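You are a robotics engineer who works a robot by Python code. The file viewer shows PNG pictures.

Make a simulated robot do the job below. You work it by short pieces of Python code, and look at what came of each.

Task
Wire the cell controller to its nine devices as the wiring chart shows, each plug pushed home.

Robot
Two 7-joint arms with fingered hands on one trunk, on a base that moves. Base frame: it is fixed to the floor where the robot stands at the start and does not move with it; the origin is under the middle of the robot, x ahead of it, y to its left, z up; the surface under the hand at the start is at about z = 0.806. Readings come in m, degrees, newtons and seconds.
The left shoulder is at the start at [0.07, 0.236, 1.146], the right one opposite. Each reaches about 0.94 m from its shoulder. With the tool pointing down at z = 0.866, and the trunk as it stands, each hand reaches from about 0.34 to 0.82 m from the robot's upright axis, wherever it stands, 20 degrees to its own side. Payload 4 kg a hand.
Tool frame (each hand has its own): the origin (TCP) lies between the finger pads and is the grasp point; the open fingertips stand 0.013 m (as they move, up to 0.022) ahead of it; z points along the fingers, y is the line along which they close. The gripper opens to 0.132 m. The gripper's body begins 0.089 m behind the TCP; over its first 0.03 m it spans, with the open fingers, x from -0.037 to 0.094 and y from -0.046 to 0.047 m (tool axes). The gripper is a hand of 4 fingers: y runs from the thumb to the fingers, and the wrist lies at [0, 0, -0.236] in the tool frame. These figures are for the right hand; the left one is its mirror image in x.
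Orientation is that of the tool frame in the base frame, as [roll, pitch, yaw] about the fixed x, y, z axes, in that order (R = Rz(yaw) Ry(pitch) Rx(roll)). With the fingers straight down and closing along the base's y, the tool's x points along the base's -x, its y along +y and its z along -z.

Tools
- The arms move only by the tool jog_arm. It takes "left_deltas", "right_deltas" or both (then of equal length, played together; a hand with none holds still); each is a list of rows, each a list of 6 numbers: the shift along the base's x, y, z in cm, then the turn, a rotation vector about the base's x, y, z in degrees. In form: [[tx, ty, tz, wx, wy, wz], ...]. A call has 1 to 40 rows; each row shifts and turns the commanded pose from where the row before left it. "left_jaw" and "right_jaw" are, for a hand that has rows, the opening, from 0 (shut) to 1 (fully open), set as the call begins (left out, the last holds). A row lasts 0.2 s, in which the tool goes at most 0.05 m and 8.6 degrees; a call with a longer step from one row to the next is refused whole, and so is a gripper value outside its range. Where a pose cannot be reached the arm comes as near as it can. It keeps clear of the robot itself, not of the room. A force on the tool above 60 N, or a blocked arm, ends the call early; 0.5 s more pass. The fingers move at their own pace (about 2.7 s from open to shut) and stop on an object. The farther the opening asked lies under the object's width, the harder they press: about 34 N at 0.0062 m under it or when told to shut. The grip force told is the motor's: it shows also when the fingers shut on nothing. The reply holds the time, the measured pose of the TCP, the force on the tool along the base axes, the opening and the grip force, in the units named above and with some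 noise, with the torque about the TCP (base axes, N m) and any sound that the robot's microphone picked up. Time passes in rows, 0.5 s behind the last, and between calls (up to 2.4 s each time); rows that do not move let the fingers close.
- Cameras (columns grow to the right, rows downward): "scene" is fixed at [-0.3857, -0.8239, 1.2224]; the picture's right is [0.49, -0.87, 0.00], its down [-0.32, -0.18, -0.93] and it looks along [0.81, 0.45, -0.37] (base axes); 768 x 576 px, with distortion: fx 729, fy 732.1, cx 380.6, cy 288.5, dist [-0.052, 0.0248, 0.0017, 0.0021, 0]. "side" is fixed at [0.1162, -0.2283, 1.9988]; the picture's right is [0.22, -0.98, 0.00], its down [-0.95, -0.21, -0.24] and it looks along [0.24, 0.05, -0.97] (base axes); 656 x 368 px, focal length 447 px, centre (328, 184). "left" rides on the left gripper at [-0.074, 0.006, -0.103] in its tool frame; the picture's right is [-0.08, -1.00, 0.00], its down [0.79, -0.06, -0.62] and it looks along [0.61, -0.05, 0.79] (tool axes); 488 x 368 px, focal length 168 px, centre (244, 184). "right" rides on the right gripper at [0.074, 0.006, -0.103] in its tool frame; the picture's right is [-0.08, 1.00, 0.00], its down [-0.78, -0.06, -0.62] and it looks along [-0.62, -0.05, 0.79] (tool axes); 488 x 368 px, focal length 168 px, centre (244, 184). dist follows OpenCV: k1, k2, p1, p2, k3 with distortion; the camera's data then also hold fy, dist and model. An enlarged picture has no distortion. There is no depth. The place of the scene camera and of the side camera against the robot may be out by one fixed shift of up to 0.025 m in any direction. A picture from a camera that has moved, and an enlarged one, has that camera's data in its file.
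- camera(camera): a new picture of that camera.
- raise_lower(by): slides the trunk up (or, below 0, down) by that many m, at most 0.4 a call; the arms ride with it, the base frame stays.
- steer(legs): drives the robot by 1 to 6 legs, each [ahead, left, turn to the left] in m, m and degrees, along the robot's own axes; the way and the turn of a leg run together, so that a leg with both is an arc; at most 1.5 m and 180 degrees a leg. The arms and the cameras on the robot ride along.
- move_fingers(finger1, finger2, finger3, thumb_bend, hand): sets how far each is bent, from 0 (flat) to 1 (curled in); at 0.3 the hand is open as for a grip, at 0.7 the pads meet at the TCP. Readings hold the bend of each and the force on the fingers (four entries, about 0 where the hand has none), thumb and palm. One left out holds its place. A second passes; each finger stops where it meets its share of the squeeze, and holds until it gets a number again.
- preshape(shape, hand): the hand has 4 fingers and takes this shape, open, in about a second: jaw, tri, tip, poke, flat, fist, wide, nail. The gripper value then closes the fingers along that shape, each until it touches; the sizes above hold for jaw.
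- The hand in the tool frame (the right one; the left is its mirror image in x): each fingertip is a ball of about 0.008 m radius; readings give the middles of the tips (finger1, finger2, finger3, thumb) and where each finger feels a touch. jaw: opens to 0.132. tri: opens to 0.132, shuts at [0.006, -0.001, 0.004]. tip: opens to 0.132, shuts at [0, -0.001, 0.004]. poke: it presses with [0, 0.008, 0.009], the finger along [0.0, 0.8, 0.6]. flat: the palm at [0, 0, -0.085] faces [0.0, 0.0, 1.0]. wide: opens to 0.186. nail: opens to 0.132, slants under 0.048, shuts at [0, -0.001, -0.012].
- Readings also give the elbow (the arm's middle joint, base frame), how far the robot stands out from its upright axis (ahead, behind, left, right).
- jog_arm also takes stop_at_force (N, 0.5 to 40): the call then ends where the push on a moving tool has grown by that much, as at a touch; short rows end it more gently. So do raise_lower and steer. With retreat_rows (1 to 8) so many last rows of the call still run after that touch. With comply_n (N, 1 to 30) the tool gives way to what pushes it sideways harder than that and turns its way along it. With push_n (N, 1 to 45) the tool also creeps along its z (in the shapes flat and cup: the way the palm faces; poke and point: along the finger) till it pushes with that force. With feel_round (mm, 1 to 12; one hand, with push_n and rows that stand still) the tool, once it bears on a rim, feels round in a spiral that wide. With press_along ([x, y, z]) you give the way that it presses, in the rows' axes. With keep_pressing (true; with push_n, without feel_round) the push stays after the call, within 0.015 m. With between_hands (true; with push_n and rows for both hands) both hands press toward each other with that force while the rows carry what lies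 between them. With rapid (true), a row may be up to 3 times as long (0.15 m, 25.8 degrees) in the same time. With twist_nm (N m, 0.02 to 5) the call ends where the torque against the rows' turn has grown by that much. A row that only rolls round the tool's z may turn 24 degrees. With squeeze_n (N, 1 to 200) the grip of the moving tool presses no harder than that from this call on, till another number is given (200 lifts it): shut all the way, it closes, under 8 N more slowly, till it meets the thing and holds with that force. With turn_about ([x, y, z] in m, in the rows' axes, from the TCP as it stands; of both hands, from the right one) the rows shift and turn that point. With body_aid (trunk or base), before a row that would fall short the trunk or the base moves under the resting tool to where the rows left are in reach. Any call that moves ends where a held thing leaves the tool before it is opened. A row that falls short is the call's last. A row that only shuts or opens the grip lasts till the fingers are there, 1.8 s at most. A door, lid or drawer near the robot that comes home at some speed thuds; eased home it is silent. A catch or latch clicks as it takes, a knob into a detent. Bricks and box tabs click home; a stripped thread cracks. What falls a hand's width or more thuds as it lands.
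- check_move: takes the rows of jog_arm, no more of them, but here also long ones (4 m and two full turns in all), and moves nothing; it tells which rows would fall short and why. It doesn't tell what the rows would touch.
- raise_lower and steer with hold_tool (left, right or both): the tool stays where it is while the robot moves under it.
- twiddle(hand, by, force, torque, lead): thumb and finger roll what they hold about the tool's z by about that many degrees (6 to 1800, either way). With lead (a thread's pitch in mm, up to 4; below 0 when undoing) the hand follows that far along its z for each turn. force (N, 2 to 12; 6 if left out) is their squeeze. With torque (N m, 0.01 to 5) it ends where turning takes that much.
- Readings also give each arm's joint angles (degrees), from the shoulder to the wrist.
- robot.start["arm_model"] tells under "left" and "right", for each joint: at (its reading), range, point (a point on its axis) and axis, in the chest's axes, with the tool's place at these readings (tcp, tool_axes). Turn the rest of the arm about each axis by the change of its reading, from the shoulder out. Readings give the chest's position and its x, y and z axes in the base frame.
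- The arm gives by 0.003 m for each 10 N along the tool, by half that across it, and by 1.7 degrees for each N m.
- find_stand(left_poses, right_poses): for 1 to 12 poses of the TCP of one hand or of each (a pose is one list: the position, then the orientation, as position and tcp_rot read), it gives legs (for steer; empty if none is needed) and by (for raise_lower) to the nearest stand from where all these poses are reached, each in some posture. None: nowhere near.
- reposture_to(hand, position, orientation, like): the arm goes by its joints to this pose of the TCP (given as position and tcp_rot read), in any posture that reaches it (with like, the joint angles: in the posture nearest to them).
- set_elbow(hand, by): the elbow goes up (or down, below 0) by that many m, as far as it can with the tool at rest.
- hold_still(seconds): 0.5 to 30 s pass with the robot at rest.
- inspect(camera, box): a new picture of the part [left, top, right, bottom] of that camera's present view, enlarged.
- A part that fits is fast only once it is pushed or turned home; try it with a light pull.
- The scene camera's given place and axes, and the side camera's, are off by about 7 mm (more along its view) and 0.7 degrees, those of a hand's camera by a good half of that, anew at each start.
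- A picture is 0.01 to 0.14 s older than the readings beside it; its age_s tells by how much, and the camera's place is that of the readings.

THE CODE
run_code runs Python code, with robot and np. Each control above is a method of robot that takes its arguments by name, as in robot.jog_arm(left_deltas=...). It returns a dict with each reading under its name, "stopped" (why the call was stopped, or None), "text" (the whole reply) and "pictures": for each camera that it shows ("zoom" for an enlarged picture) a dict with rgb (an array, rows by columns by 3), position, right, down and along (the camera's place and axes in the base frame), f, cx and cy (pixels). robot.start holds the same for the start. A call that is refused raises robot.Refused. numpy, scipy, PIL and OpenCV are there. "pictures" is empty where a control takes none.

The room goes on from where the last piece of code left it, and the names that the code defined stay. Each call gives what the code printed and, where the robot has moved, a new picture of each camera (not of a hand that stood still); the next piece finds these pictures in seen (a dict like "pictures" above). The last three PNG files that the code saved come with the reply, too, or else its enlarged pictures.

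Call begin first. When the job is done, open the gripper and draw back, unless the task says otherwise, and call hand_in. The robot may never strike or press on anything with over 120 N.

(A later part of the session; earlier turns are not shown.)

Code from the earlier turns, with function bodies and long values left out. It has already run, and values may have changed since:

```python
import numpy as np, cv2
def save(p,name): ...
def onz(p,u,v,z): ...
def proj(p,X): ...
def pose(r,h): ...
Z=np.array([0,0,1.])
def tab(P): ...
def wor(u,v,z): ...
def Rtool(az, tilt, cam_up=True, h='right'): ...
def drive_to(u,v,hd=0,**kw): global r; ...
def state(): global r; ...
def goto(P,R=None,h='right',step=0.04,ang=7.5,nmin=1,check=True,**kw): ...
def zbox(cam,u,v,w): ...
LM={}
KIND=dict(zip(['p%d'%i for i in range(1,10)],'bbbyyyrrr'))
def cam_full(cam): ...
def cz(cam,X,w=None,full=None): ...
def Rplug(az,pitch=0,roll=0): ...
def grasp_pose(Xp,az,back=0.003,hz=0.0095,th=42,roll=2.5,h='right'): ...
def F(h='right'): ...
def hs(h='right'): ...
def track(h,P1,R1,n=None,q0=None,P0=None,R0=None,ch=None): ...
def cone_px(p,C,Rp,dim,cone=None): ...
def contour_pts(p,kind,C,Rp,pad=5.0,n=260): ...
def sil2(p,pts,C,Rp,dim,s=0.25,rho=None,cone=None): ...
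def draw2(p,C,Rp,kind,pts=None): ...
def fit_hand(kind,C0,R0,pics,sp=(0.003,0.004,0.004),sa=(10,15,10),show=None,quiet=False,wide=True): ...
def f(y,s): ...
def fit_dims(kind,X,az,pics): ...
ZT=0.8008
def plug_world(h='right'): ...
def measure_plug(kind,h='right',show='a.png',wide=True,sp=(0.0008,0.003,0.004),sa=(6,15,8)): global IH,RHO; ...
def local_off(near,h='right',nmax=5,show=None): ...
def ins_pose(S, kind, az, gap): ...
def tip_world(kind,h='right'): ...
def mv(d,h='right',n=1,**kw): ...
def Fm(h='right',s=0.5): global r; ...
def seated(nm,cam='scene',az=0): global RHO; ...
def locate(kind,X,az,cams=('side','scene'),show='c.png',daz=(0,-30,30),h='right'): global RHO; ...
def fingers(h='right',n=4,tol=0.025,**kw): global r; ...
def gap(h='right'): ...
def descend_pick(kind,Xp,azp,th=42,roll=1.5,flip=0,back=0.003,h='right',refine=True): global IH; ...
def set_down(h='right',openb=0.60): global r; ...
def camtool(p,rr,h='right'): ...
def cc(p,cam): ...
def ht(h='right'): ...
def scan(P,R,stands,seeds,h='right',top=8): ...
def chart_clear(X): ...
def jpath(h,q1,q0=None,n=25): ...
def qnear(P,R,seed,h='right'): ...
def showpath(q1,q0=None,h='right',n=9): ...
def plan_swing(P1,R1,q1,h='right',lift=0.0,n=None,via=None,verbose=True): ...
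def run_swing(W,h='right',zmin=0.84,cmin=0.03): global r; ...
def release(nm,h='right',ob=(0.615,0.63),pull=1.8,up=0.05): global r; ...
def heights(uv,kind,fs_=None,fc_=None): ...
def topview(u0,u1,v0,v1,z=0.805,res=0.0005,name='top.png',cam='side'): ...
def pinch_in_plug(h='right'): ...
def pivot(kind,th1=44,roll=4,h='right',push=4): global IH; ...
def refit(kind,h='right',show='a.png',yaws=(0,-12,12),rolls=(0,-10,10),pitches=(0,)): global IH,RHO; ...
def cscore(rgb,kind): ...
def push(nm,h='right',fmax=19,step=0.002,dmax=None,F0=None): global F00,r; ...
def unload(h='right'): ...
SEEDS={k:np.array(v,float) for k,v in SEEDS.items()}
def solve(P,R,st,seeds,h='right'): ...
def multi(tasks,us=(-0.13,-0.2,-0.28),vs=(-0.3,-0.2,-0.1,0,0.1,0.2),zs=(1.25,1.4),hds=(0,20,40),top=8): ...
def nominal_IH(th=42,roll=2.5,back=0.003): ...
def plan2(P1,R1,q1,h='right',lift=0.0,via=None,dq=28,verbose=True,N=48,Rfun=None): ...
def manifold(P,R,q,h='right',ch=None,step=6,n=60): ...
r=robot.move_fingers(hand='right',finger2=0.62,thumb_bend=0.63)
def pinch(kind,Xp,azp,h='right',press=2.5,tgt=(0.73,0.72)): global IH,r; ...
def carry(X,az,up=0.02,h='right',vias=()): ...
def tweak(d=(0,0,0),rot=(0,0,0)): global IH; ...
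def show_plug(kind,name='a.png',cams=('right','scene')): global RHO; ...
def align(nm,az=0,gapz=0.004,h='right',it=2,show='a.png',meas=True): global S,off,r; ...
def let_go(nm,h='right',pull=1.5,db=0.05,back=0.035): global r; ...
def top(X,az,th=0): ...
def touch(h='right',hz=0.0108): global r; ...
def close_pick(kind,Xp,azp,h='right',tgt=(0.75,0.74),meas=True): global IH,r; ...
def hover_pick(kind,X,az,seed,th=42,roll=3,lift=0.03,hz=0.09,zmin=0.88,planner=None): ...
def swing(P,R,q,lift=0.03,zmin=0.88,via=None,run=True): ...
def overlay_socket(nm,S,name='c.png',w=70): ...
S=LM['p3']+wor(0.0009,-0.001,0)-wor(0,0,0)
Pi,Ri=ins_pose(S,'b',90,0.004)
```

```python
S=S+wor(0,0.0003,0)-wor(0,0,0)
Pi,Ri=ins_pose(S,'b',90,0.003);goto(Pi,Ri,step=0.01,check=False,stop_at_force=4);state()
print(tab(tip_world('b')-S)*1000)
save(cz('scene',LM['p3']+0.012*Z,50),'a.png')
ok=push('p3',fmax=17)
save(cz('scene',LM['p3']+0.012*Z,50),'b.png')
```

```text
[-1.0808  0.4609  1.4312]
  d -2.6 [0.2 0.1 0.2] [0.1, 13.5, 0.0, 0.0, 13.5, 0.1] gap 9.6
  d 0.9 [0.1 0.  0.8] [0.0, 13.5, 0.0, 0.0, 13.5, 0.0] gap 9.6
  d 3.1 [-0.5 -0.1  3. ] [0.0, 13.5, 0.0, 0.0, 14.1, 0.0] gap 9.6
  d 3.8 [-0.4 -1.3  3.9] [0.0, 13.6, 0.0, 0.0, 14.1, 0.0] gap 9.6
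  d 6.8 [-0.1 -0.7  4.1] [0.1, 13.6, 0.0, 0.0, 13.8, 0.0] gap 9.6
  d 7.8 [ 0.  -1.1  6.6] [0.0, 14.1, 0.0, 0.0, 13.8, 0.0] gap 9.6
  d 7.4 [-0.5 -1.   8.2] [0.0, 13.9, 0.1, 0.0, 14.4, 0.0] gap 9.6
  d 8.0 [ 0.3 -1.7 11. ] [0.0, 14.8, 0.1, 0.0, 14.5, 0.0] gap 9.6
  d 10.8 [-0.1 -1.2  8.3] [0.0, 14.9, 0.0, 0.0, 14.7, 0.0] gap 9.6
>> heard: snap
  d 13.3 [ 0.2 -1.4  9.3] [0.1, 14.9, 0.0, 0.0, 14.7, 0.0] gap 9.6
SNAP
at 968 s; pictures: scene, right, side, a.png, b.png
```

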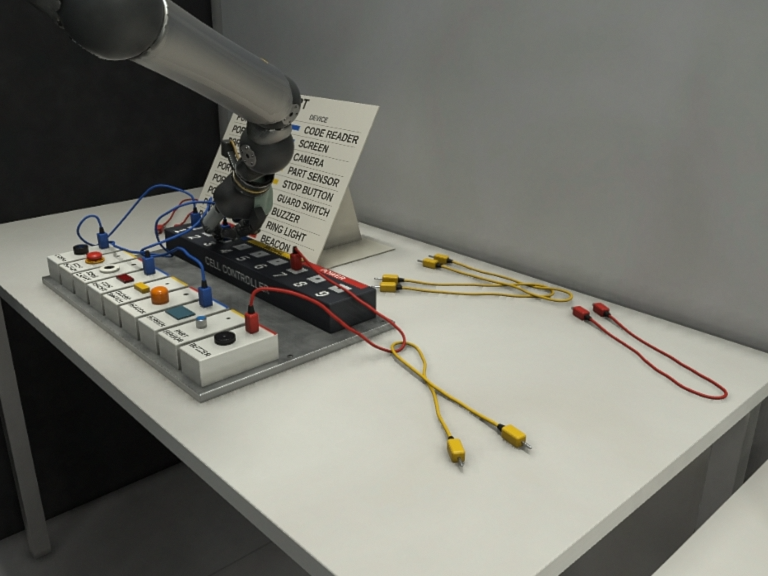

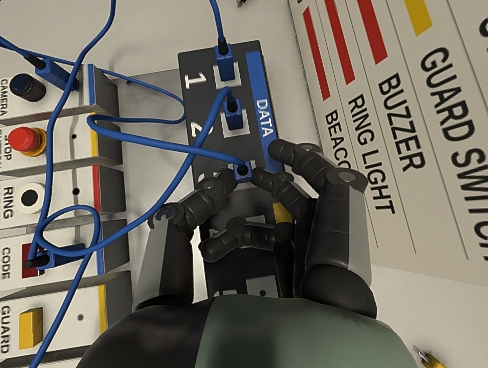

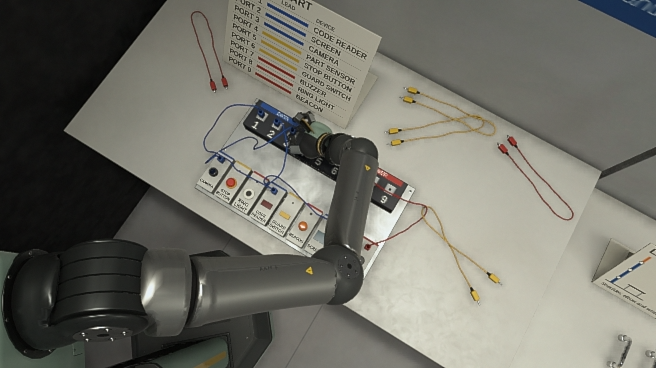

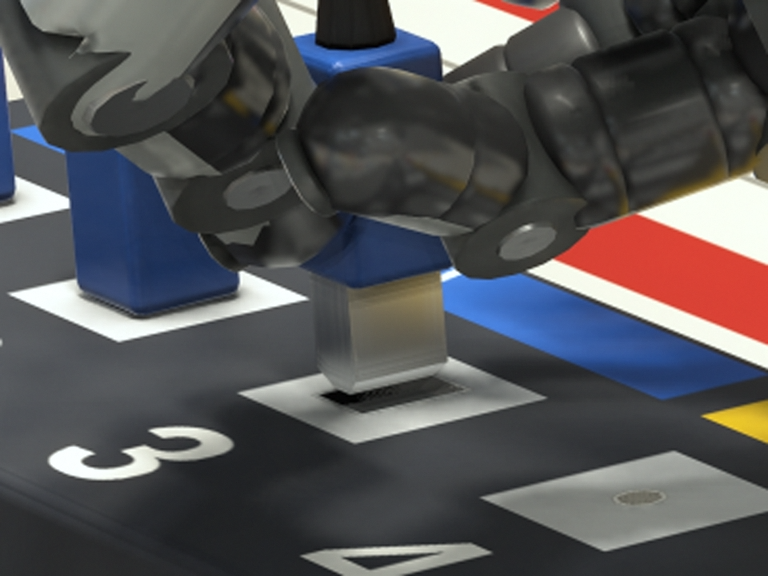

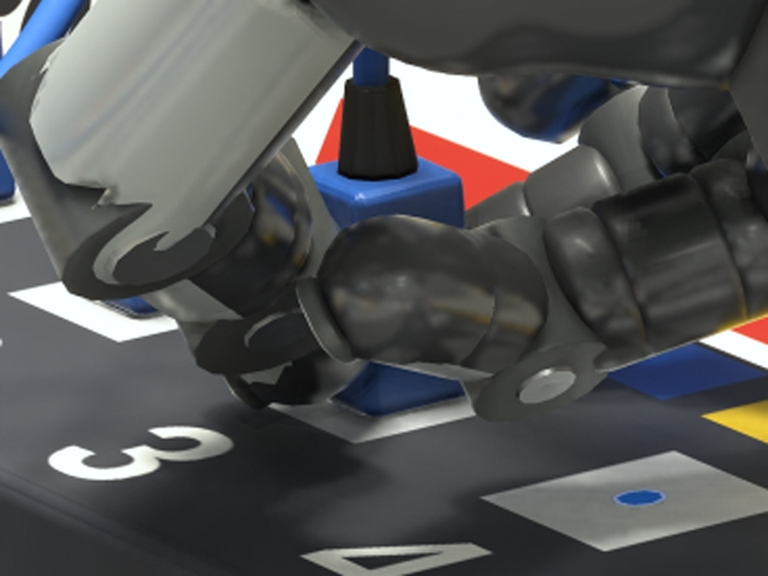

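```python
let_go('p3',db=0.045,back=0.04)
mv(wor(0,-0.03,0.05)-wor(0,0,0),n=4,stop_at_force=3);print(r['stopped'])
mv(wor(0.0,-0.10,0.06)-wor(0,0,0),n=5)
save(cz('scene',wor(0.42,0.14,0.88),230),'a.png')
topview(0.2,0.6,-0.3,0.45,res=0.0006,name='b.png')
save(seated('p3','scene',90),'c.png')
```

```text
pull -4.5 N after 1.3 mm [0.0, 13.0, 0.1, 0.1, 11.9, 0.0]
gap 0.028 [0.0, 0.0, 0.0, 0.1, 0.0, 0.1] [0.57, 0.61, 1.0, 0.63]
[-0.2 -0.2  0.4] None
None
at 981 s; pictures: scene, right, side, a.png, b.png, c.png
```

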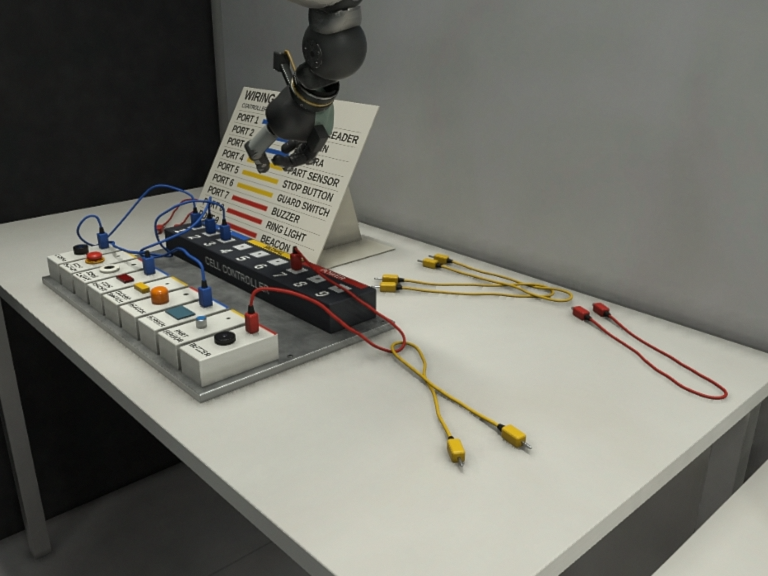

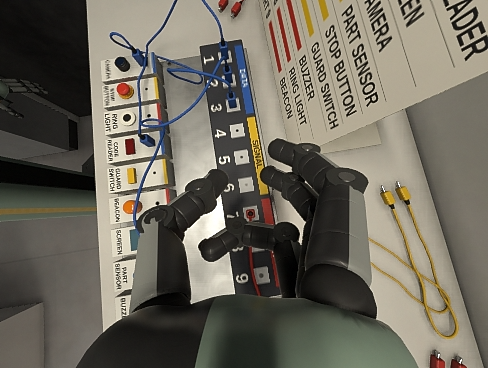

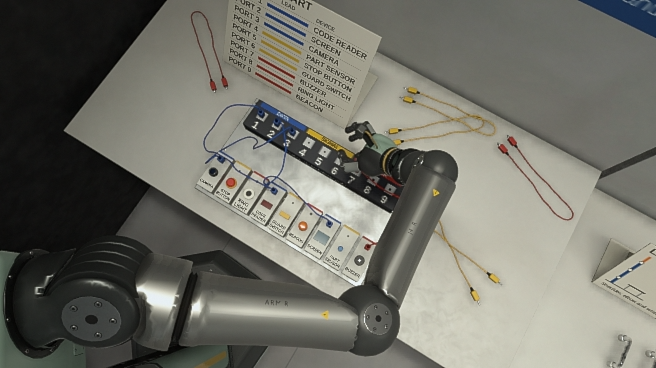

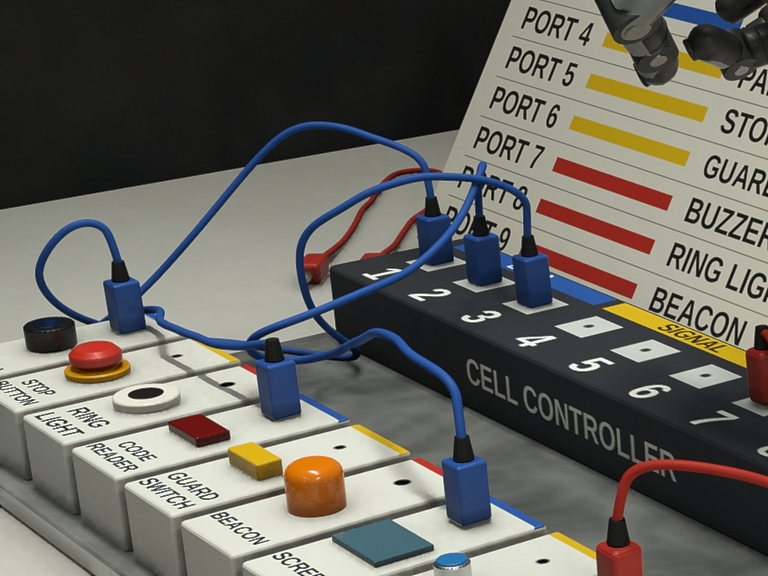

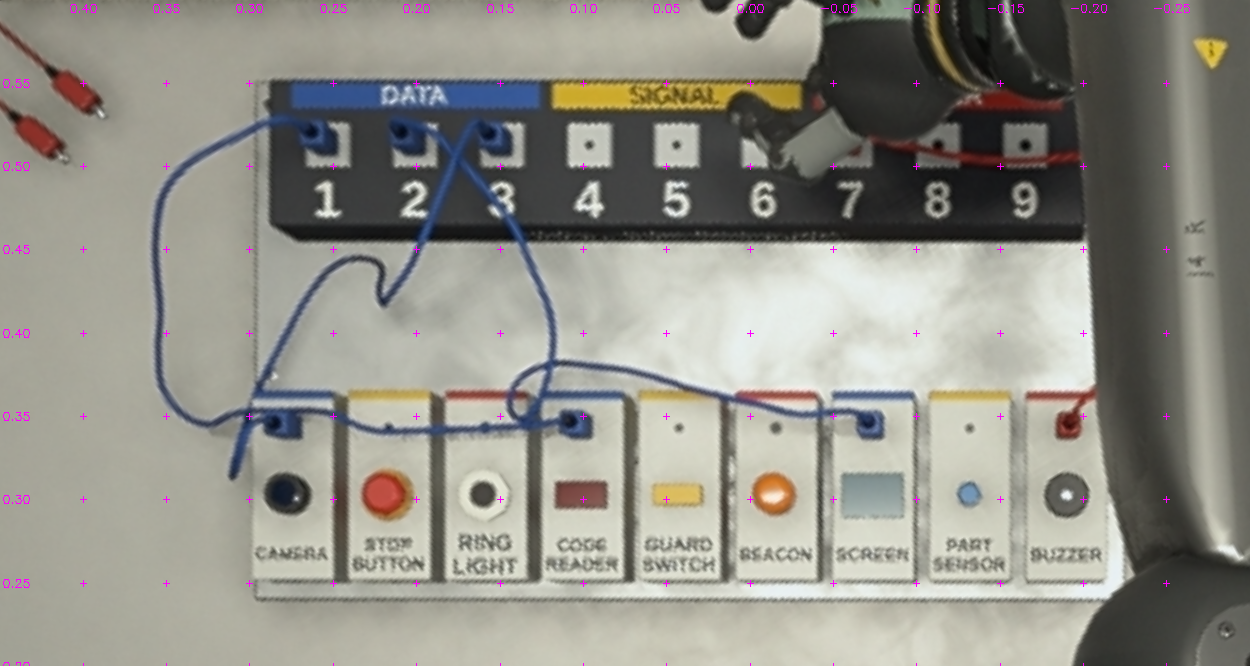

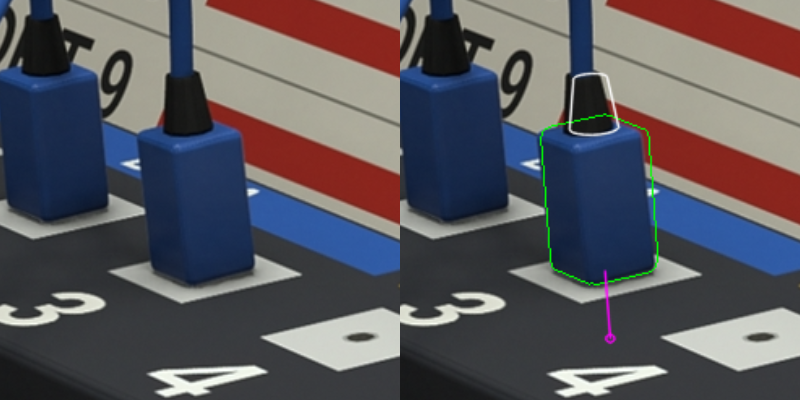

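```python
IH=nominal_IH()
sd=[np.array(s,float) for s in([36,39,-74,77,-26,-2,-47],[30,70,-80,70,-10,50,-60],[10,70,-50,70,-30,40,-100],[60,60,-100,80,-20,40,-100])]
for (u,v) in((0.30,0.50),(0.42,0.52)):
  for az in (140,165,190,215):
    print(u,v,az,end=': ')
    o=multi([grasp_pose(wor(u,v,ZT+0.007),az)+(sd,)],us=(-0.15,),vs=(0.1,0.25,0.38),zs=(1.25,1.42),hds=(60,90),top=1)
    if not o: print()
```

```text
0.3 0.5 140: 70 (-0.15, 0.1, 1.42, 90) [13, 72, -67, 74, -11, 30, -49]
0.3 0.5 165: 67 (-0.15, 0.25, 1.42, 90) [9, 78, -75, 77, -17, 42, -75]
0.3 0.5 190: 56 (-0.15, 0.38, 1.42, 90) [16, 80, -90, 79, -28, 42, -104]
0.3 0.5 215: 32 (-0.15, 0.38, 1.42, 90) [34, 74, -99, 76, -52, 33, -129]
0.42 0.52 140: 57 (-0.15, 0.1, 1.25, 90) [38, 90, -79, 76, -25, 46, -48]
0.42 0.52 165: 52 (-0.15, 0.38, 1.42, 90) [-2, 76, -81, 54, 4, 63, -71]
0.42 0.52 190: 44 (-0.15, 0.38, 1.25, 90) [-20, 103, -51, 80, -35, 62, -109]
0.42 0.52 215: 19 (-0.15, 0.38, 1.42, 90) [45, 61, -128, 42, -50, 61, -140]
at 981 s; pictures: none, as the robot has not moved
```

```python
XA1,aA1=locate('r',wor(0.5166,0.4253,0.808),-130,show='a.png')
XA2,aA2=locate('r',wor(0.5434,0.4028,0.808),-130,show='b.png')
TA=wor(0.33,0.48,ZT+0.007)
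sdT=[np.array(s,float) for s in([30,30,-20,70,-40,-75,0],[50,50,-80,80,-45,-20,0],[50,50,-80,80,-45,-20,90])]
o=multi([top(XA1,aA1+180)+(sdT,),top(TA,0)+(sdT,)],us=(-0.15,),vs=(0.2,0.3,0.38),zs=(1.3,1.42),hds=(40,60,75,90),top=5)
print()
sdI=[SEEDS['ins0u'],SEEDS['ins0d'],np.array([50,70,-100,100,-45,-90,-100.])]
o=multi([grasp_pose(TA,180)+(sd,),ins_pose(LM['ring'],'r',0,0)+(sdI,)],us=(-0.15,-0.25,-0.33),vs=(0.1,0.2,0.3,0.38),zs=(1.3,1.42),hds=(45,60,75,90),top=5)
print()
o=multi([ins_pose(LM['ring'],'r',0,0)+(sdI[::2],)],us=(-0.15,-0.25,-0.33),vs=(0.0,0.1,0.2,0.3),zs=(1.3,1.42),hds=(15,30,45,60),top=5)
```

```text
plug r 2 [0.5166 0.4255 0.8075] -129.9 rms 0.218
plug r 2 [0.5436 0.4031 0.8074] -129.7 rms 0.207
43 (-0.15, 0.2, 1.42, 90) [21, 85, -81, 75, -30, 8, 34] [23, 79, -74, 100, -41, -17, 101]
38 (-0.15, 0.3, 1.42, 75) [30, 80, -81, 79, -40, 0, 23] [28, 74, -76, 104, -46, -24, 93]
35 (-0.15, 0.3, 1.42, 90) [7, 91, -86, 83, -12, 8, 38] [7, 87, -74, 109, -24, -20, 98]
34 (-0.15, 0.38, 1.42, 75) [20, 87, -82, 84, -28, 3, 23] [12, 82, -72, 110, -34, -25, 88]
32 (-0.15, 0.38, 1.42, 60) [42, 71, -83, 76, -48, -5, 12] [34, 66, -79, 104, -52, -28, 85]

17 (-0.15, 0.1, 1.42, 90) [49, 53, -110, 35, -41, 65, -94] [-14, 73, -75, 123, -8, -98, -84]
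16 (-0.15, 0.2, 1.42, 90) [35, 69, -94, 58, -40, 52, -98] [-11, 69, -89, 119, -33, -99, -48]
14 (-0.15, 0.2, 1.42, 75) [55, 48, -111, 44, -52, 54, -104] [2, 70, -88, 121, -43, -101, -59]
14 (-0.33, 0.2, 1.3, 90) [52, 67, -133, 26, -6, 91, -75] [-36, 100, -91, 123, 59, -64, -116]
13 (-0.15, 0.1, 1.42, 75) [57, 31, -134, 21, -17, 76, -70] [-3, 68, -71, 122, -23, -100, -91]

42 (-0.33, 0.1, 1.42, 45) [55, 56, -105, 98, -32, -71, -110]
41 (-0.33, 0.0, 1.42, 30) [60, 22, -102, 72, -43, -66, -111]
39 (-0.33, 0.0, 1.42, 60) [36, 60, -78, 96, -45, -75, -101]
38 (-0.33, 0.0, 1.42, 45) [52, 42, -92, 86, -46, -73, -106]
38 (-0.33, 0.1, 1.42, 30) [62, 37, -109, 88, -35, -67, -113]
at 981 s; pictures: a.png, b.png
```

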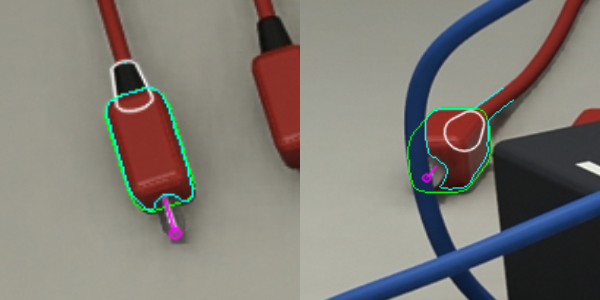

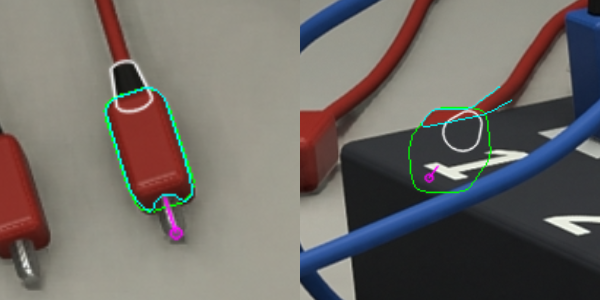

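```python
mv(wor(-0.04,0,0.04)-wor(0,0,0),n=3)
drive_to(-0.16,0.27,87);print(tab(r['right_position']),r['right_joint angles'])
Pt,Rt=top(XA1,aA1+180);Ph=Pt+0.12*Z
q=qnear(Ph,Rt,[15,88,-83,85,-25,0,34]);print(q.round())
swing(Ph,Rt,q,lift=0.02,zmin=0.92)
fingers(finger1=0,finger3=1.0,finger2=0.62,thumb_bend=0.635);print(r['right_bend'],gap())
XA1,aA1=locate('r',XA1,aA1,cams=('right',),show='b.png',daz=(0,))
```

```text
base [-0.161   0.2708  0.    ] 87.6 None
[0.4359 0.5461 1.0529] [-58.3, 54.8, 61.2, 89.4, -74.4, 25.4, 105.4]
[  9. 106. -73.  96. -26.  11.  37.]
roll -99 rest 121 zmin 0.922 chart 0.075 margin 5
plan2 4 step 26 end 121 zmin 0.922 chart 0.075 True
plan_swing 5 step 123 end 0 zmin 0.922 chart 0.063 False
swung [-60.6, 60.0, 49.4, 88.6, -75.2, -13.7, 9.0] [0.0, 0.0, 0.1, 0.0, 0.0, 0.0]
[0.0, 0.62, 1.0, 0.63] 0.025647689011516595
plug r 1 [0.5172 0.4256 0.8079] -129.8 rms 0.149
at 993 s; pictures: scene, right, left, side, b.png
```

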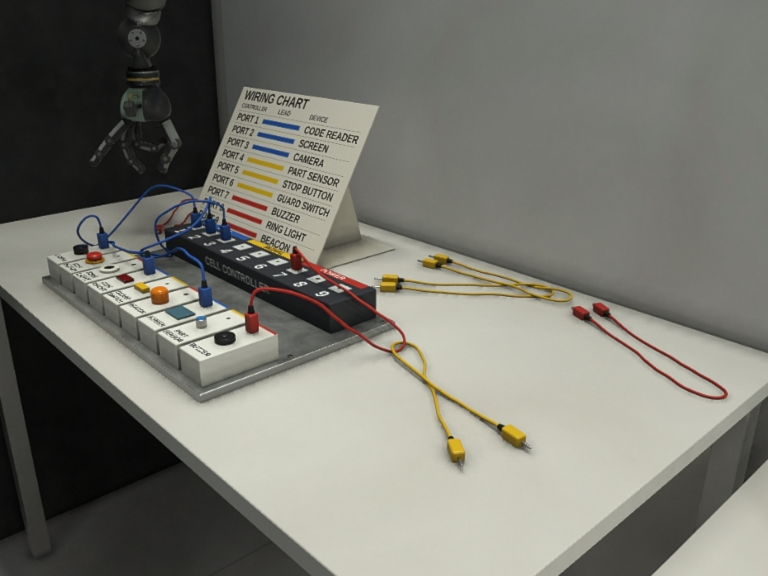

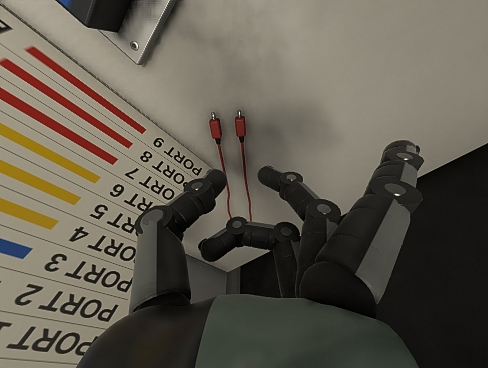

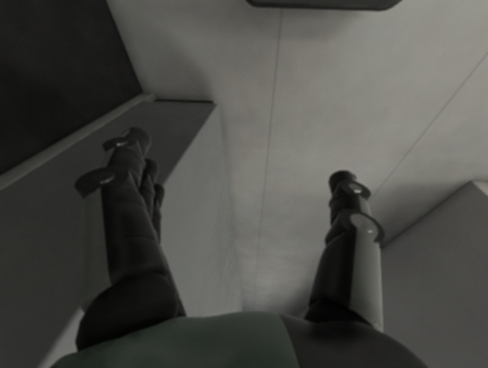

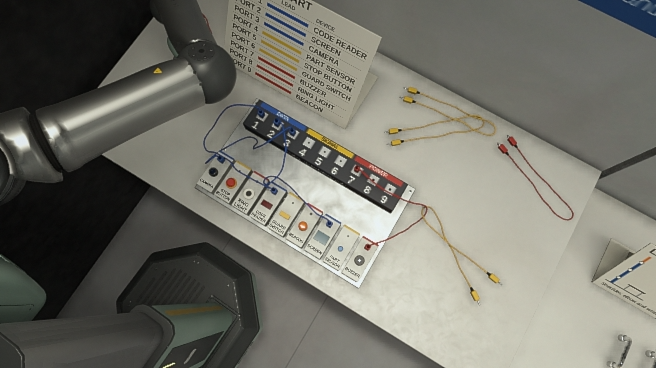

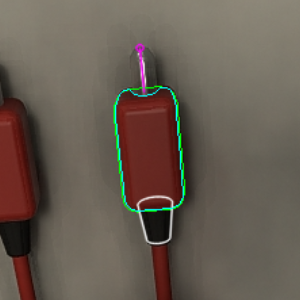

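```python
XA1,aA1=descend_pick('r',XA1,aA1,th=0,roll=0,flip=180,back=0.0)
print(r['right_joint angles'])
def pinch(kind,Xp,azp,h='right',tgt=(0.73,0.72)):
    global IH,r
    touch(h,hz=0.0105)
    r=robot.move_fingers(hand=h,finger2=tgt[0],thumb_bend=tgt[1]);print('grip',r[h+'_finger forces'],'gap %.1f'%(gap(h)*1000))
    P,R=pose(r,h);IH=(R.T@(Xp-P),R.T@Rplug(azp))
pinch('r',XA1,aA1)
carry(wor(0.31,0.49,0),172,up=0.015,vias=[(wor(0.45,0.43,0),205,0.015),(wor(0.36,0.455,0),185,0.015)])
set_down()
print(r['right_joint angles'])
XA1,aA1=locate('r',wor(0.31,0.49,0.808),175,cams=('right',),show='b.png')
p=cam_full('right');save(cv2.resize(p['rgb'],None,fx=2,fy=2),'a.png')
```

```text
plug r 1 [0.5167 0.4263 0.8079] -130.7 rms 0.171
hand cam shift [-0.5  0.7 -0. ]
down [0.7 0.2 0.3] [0.1, 0.0, 0.0, 0.0, 0.0, 0.0] [0.8355 0.8178 0.8667 0.8199]
[-41.4, 58.2, 23.0, 73.2, -61.4, -16.3, -1.1]
touch [0.  0.  1.5] [0.0, 1.8, 0.0, 0.0, 0.0, 0.1] [0.026  0.0095 0.0573 0.01  ]
grip [0.1, 13.1, 0.1, 0.1, 15.0, 0.0] gap 10.3
carry [0.4506 0.4299 0.8295] [ 0.6 -0.6  0. ] [0.0, 10.7, 0.0, 0.0, 10.6, 0.1]
carry [0.3576 0.4547 0.8329] [ 0.5  0.7 -0.5] [0.0, 10.7, 0.0, 0.0, 10.7, 0.0]
carry [0.3122 0.4895 0.8299] [-0.  -0.2  0.3] [0.0, 10.7, 0.0, 0.0, 10.6, 0.1]
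!! stopped in row 4 (right hand): the force on the tool changed by as much as was asked; the commanded pose now lies on the row's line, as far along as the tool got []
[-47.0, 64.0, 20.3, 117.2, -71.3, -28.7, 102.9]
plug r 1 [0.3128 0.4897 0.8079] 193.1 rms 0.224
at 1011 s; pictures: scene, right, side, b.png, a.png
```

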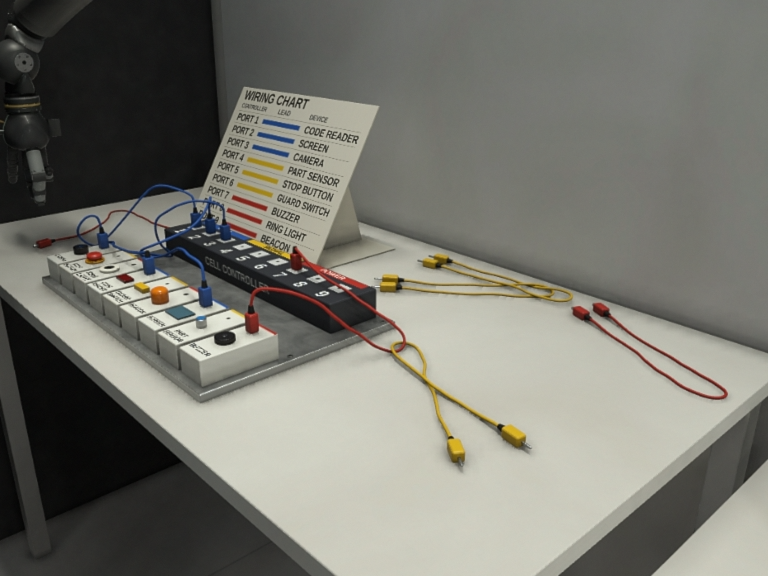

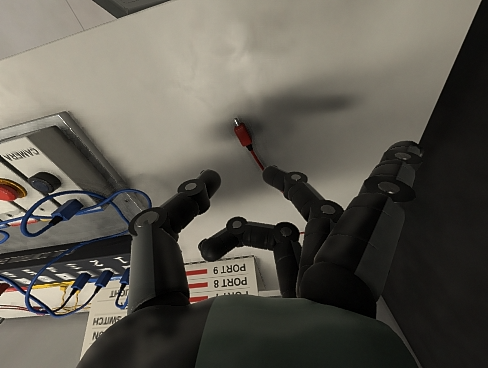

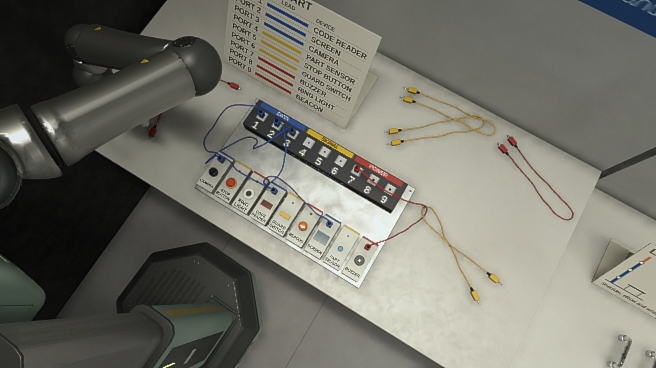

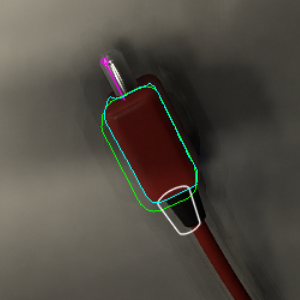

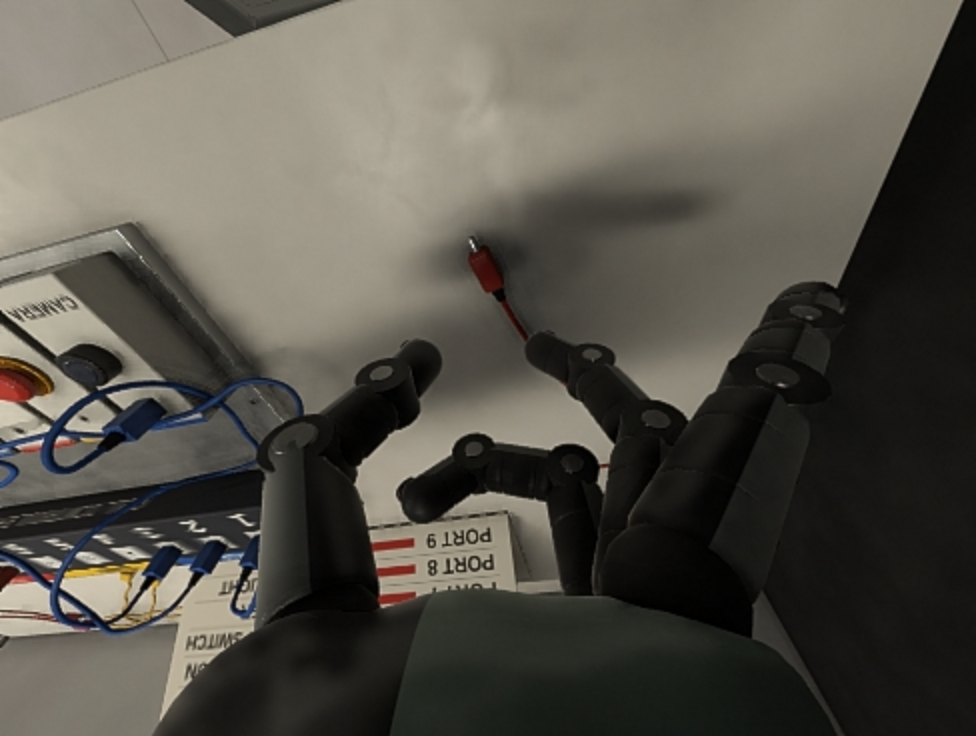

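```python
mv(0.03*Z,n=2)
drive_to(-0.16,0.33,88,hold_tool='right')
XA1,aA1=locate('r',XA1,195,cams=('scene','side'),show='c.png',daz=(0,))
Pg,Rg=grasp_pose(XA1,aA1,0.003,0.0105,42,3);Ph=Pg+0.10*Z
q=qnear(Ph,Rg,[20,80,-90,79,-28,42,-104]);print(q.round(),r['right_joint angles'])
W=swing(Ph,Rg,q,lift=0.03,zmin=0.885,run=False)
for w in W: print(w[2].round(),tab(w[0]).round(3),round(w[3],3))
```

```text
base [-0.1642  0.3257  0.    ] 87.30000000000001 None
plug r 2 [0.3109 0.4905 0.8073] 194.3 rms 0.21
[  23.   87.  -74.   86.  -58.   39. -114.] [-62.5, 54.2, 38.3, 125.8, -75.7, -29.2, 98.9]
roll -201 rest 50 zmin 0.893 chart 0.163 margin 5
plan2 10 step 28 end 50 zmin 0.893 chart 0.163 True
plan_swing 8 step 74 end 0 zmin 0.875 chart 0.142 False
[-61.  56.  40. 123. -79. -21.  74.] [0.314 0.49  0.94 ] 0.918
[-61.  59.  42. 119. -79. -13.  48.] [0.315 0.505 0.95 ] 0.927
[-61.  61.  43. 115. -79.  -6.  21.] [0.316 0.512 0.956] 0.926
[-61.  64.  41. 110. -79.   1.  -7.] [0.316 0.509 0.955] 0.916
[-61.  67.  38. 106. -79.   6. -31.] [0.316 0.497 0.95 ] 0.905
[-58.  70.  33. 100. -79.  11. -54.] [0.316 0.491 0.943] 0.896
[-51.  72.  23.  94. -79.  17. -79.] [0.316 0.491 0.934] 0.893
[ -41.   76.    8.   88.  -77.   23. -103.] [0.316 0.491 0.923] 0.893
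[ -28.   83.  -14.   85.  -68.   33. -114.] [0.316 0.491 0.917] 0.896
[ -20.   83.  -24.   84.  -68.   34. -119.] [0.317 0.491 0.914] 0.901
at 1014 s; pictures: scene, right, left, side, c.png
```

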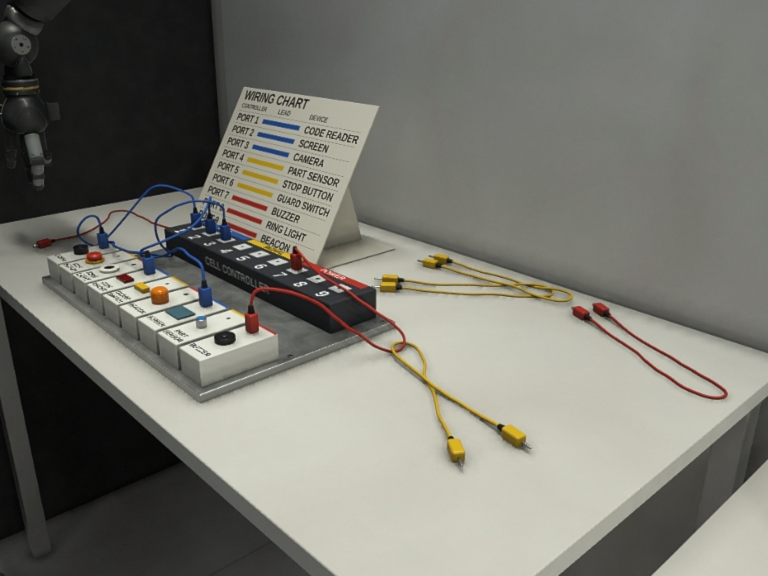

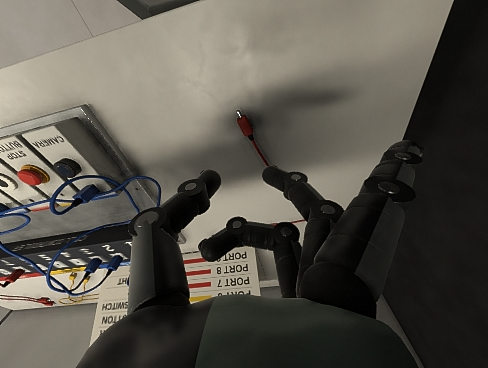

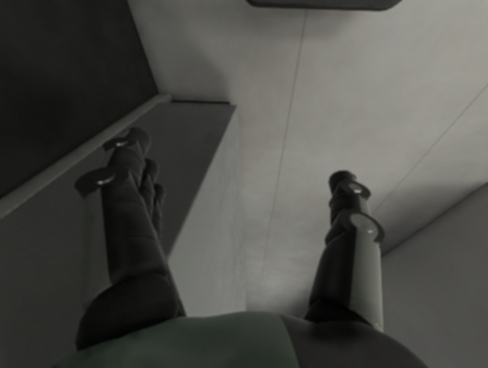

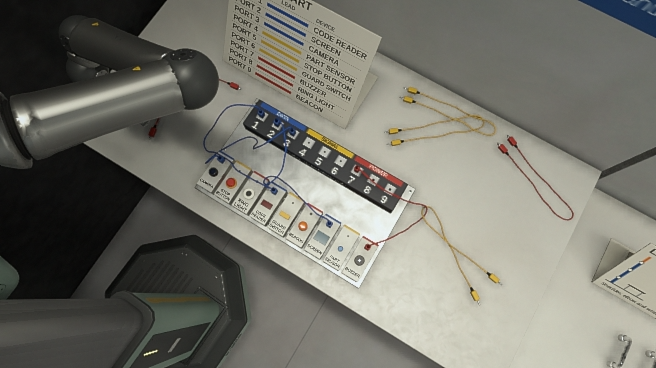

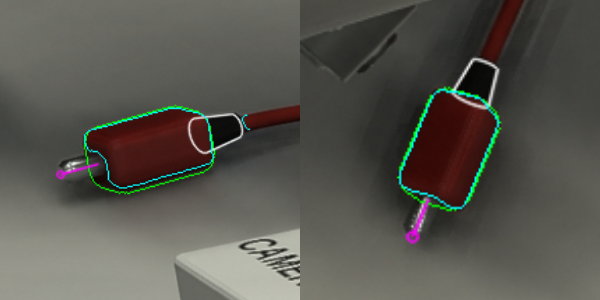

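```python
run_swing(W,zmin=0.885)
fingers(finger2=0.62,thumb_bend=0.63)
XA1,aA1=locate('r',XA1,aA1,cams=('right','scene'),show='b.png',daz=(0,))
XA1,aA1=descend_pick('r',XA1,aA1,roll=3,back=0.005);print(r['right_joint angles'])
```

```text
swung [-22.7, 85.0, -24.0, 85.9, -63.3, 36.0, -116.8] [0.0, 0.1, 0.0, 0.0, 0.1, 0.0]
plug r 2 [0.3112 0.4907 0.8074] 192.9 rms 0.193
plug r 1 [0.312  0.4897 0.8079] 191.4 rms 0.203
hand cam shift [ 0.8 -1.   0.5]
down [ 0.2 -0.9  0.4] [0.1, 0.0, 0.0, 0.0, 0.0, 0.0] [0.8199 0.817  0.8663 0.816 ]
[2.5, 67.7, -44.8, 61.4, -72.1, 29.3, -131.5]
at 1030 s; pictures: scene, right, side, b.png, a.png
```

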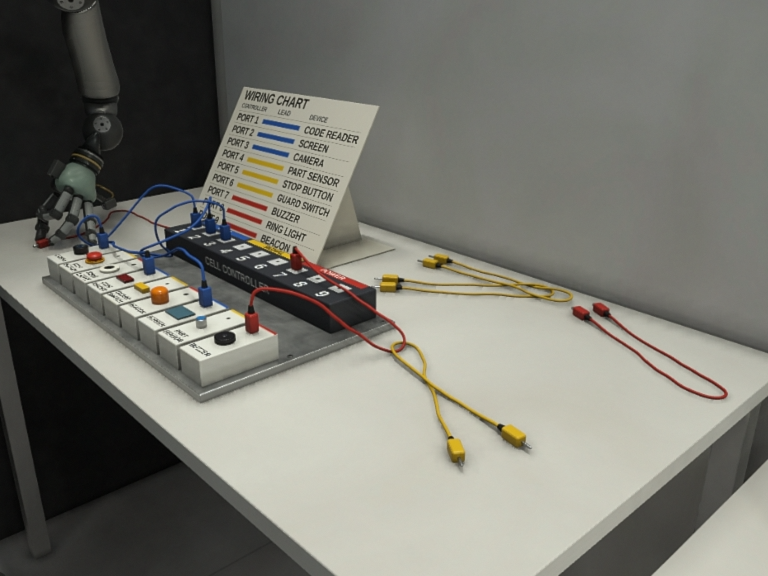

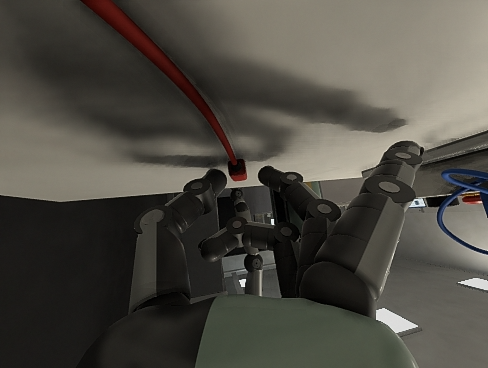

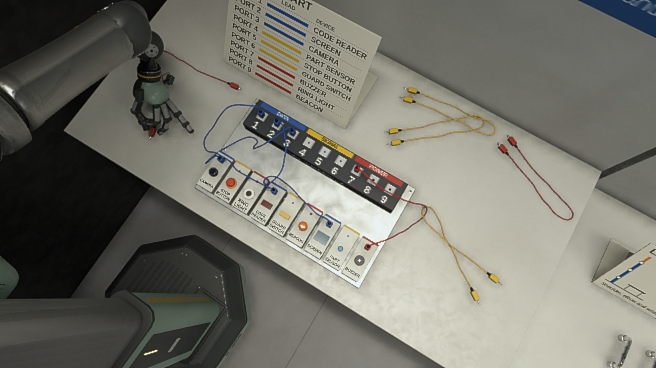

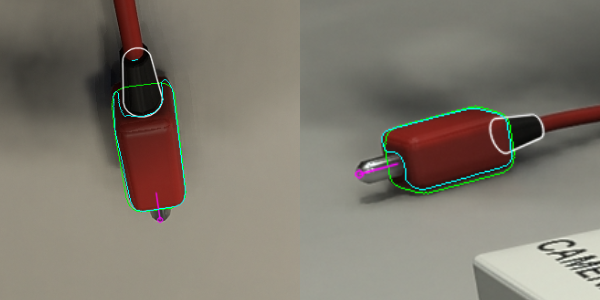

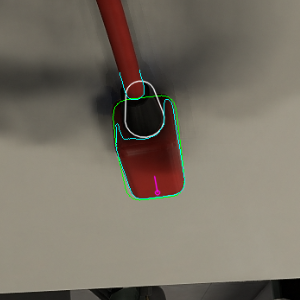

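```python
close_pick('r',XA1,aA1)
assert min(r['right_finger forces'][1],r['right_finger forces'][4])>9
Pv=wor(0.33,0.50,0.97);Rv=Rtool(20,10,True)
q=qnear(Pv,Rv,[30,70,-80,100,-50,-20,-100]);print(q.round())
swing(Pv,Rv,q,lift=0.02,zmin=0.83)
fingers(finger1=0.35)
print(r['right_finger forces'])
o=multi([(Pv,Rv,[SEEDS['ins0u']]),(wor(0.35,0.55,1.25),Rtool(40,50),[np.array([97,66,-93,110,-64,-41,-127.])]),ins_pose(LM['ring'],'r',0,0)+([SEEDS['ins0u']],)],us=(-0.25,-0.33),vs=(0.1,0.2,0.3),zs=(1.42,),hds=(35,45,55,65),top=5)
```

```text
touch [-0.1  0.8  2. ] [0.0, 0.0, 0.0, 0.1, 1.9, 0.0] [0.0136 0.0113 0.0601 0.01  ]
closed [0.0, 0.66, 1.0, 0.69] [0.1, 12.5, 0.0, 0.1, 15.7, 0.0] gap 9.8
[0.1, 12.4, 0.0, 0.1, 12.4, 0.1]
fit 1 d [-0.3  0.4 -2. ] rot [ 0.2 -0.4 -0.4] off [] rms 0.185
in hand [-1.3  1.9 12.7] phi 48.6 axis [-0.977 -0.215  0.005]
pinch [-5.7 -1.4  4.8]
[ 14. 108. -71. 136. -35. -30. -92.]
roll -8 rest 0 zmin 0.848 chart 0.166 margin 8
plan2 4 step 27 end 0 zmin 0.848 chart 0.166 True
plan_swing 3 step 32 end 0 zmin 0.848 chart 0.151 True
swung [13.2, 108.8, -70.6, 135.8, -33.4, -30.4, -92.2] [0.0, 12.3, 0.0, 0.0, 12.3, 0.0]
[0.0, 12.2, 0.0, 0.1, 12.3, 0.0]
19 (-0.33, 0.2, 1.42, 35) [82, 3, -111, 34, -65, 5, -129] [102, 28, -101, 90, -56, -30, -130] [63, 56, -120, 101, -12, -69, -126]
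18 (-0.33, 0.1, 1.42, 55) [81, 21, -105, 39, -66, 1, -124] [101, 43, -99, 90, -62, -35, -125] [51, 65, -104, 103, -36, -74, -99]
18 (-0.33, 0.2, 1.42, 45) [82, 24, -105, 56, -66, -4, -122] [102, 44, -99, 100, -61, -34, -126] [59, 68, -122, 106, -1, -70, -129]
18 (-0.33, 0.2, 1.42, 55) [81, 43, -102, 71, -66, -9, -117] [102, 60, -97, 109, -66, -37, -124] [48, 78, -119, 109, 13, -70, -135]
18 (-0.33, 0.3, 1.42, 35) [83, 26, -106, 66, -65, -6, -123] [102, 45, -97, 107, -58, -32, -131] [53, 70, -118, 104, 18, -61, -154]
at 1041 s; pictures: scene, right, side, a.png
```

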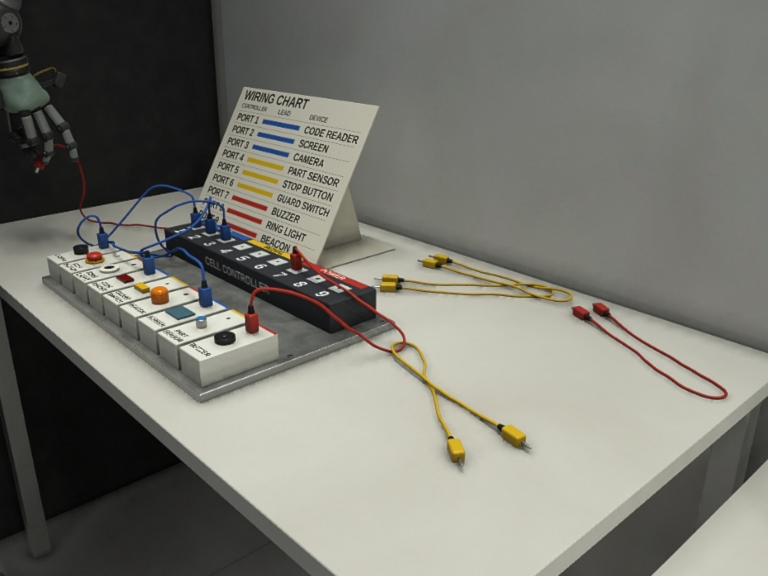

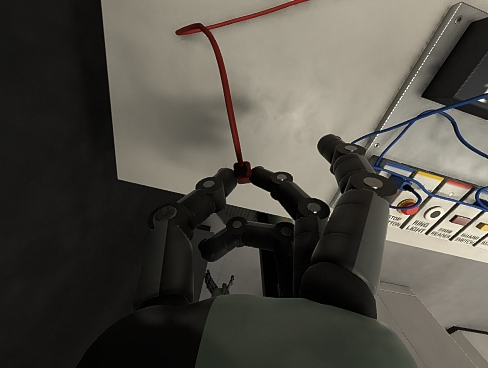

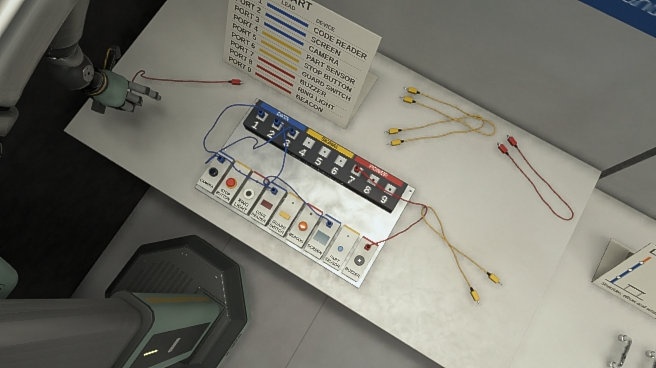

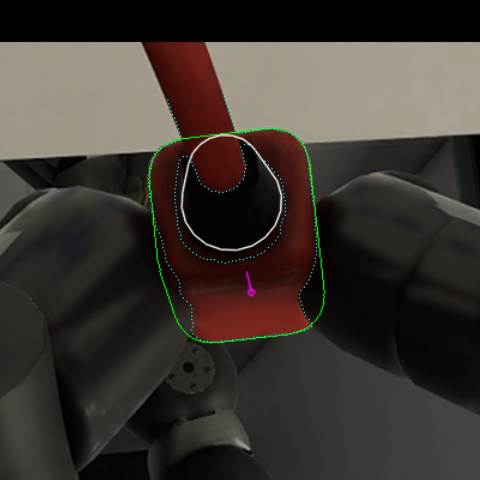

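```python
drive_to(-0.31,0.17,50,hold_tool='right');print(r['right_joint angles'],tab(r['right_position']),r['right_finger forces'])
Pm=wor(0.33,0.54,1.20);Rm=Rtool(40,50)
q=qnear(Pm,Rm,[100,45,-99,100,-61,-34,-126]);print(q.round())
swing(Pm,Rm,q,lift=0.0,zmin=0.92)
print(F())
```

```text
base [-0.3088  0.1677  0.    ] 51.199999999999996 None
[63.7, 27.6, -61.5, 55.8, -81.2, -35.1, -131.9] [0.3222 0.5156 0.9701] [0.0, 12.2, 0.0, 0.0, 12.1, 0.0]
[  97.   48.  -99.  107.  -64.  -43. -118.]
roll -18 rest 0 zmin 0.960 chart 0.164 margin 8
plan2 2 step 27 end 0 zmin 0.960 chart 0.164 True
plan_swing 2 step 37 end 0 zmin 0.960 chart 0.167 True
swung [95.4, 48.4, -96.5, 107.4, -65.3, -43.5, -118.2] [0.0, 12.1, 0.0, 0.1, 12.2, 0.0]
[ 1.3 -0.  -0.7]
at 1056 s; pictures: scene, right, left, side
```

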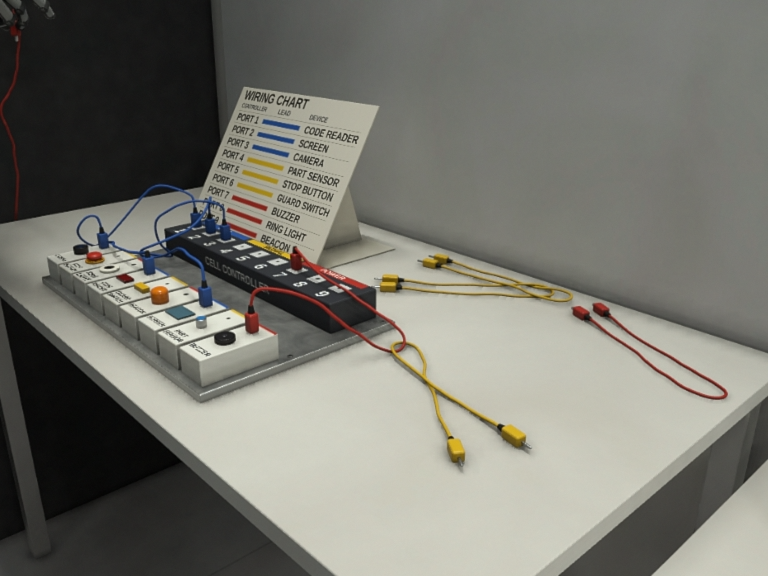

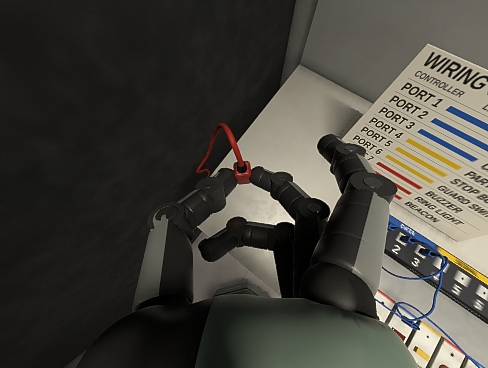

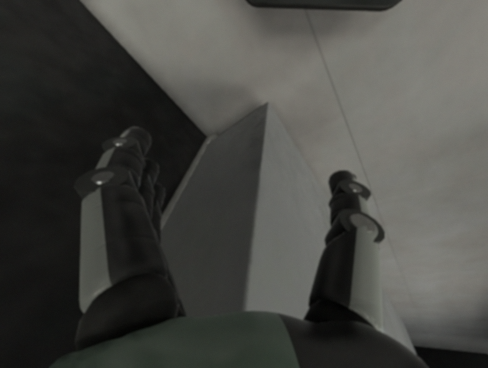

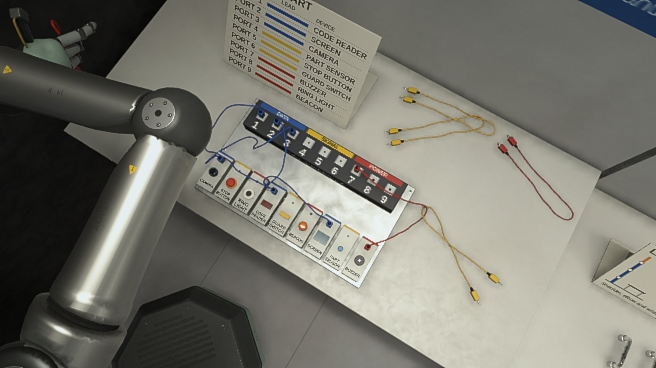

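```python
state()
p=cam_full('scene');print([tab(onz(p,17,v,ZT)).round(3) for v in (218,222)],tab(r['right_position']),r['right_mean force'])
save(zbox('scene',80,140,160),'a.png')
z=robot.inspect(camera='scene',box=[0,0,360,330])['pictures']['zoom'];save(z,'b.png')
z=robot.inspect(camera='right',box=[120,100,320,300])['pictures']['zoom'];save(z,'c.png')
```

```text
[array([0.337, 0.736, 0.801]), array([0.327, 0.704, 0.801])] [0.3291 0.5402 1.1999] [0.19, 0.23, -0.23]
at 1058 s; pictures: scene, side, a.png, b.png, c.png
```

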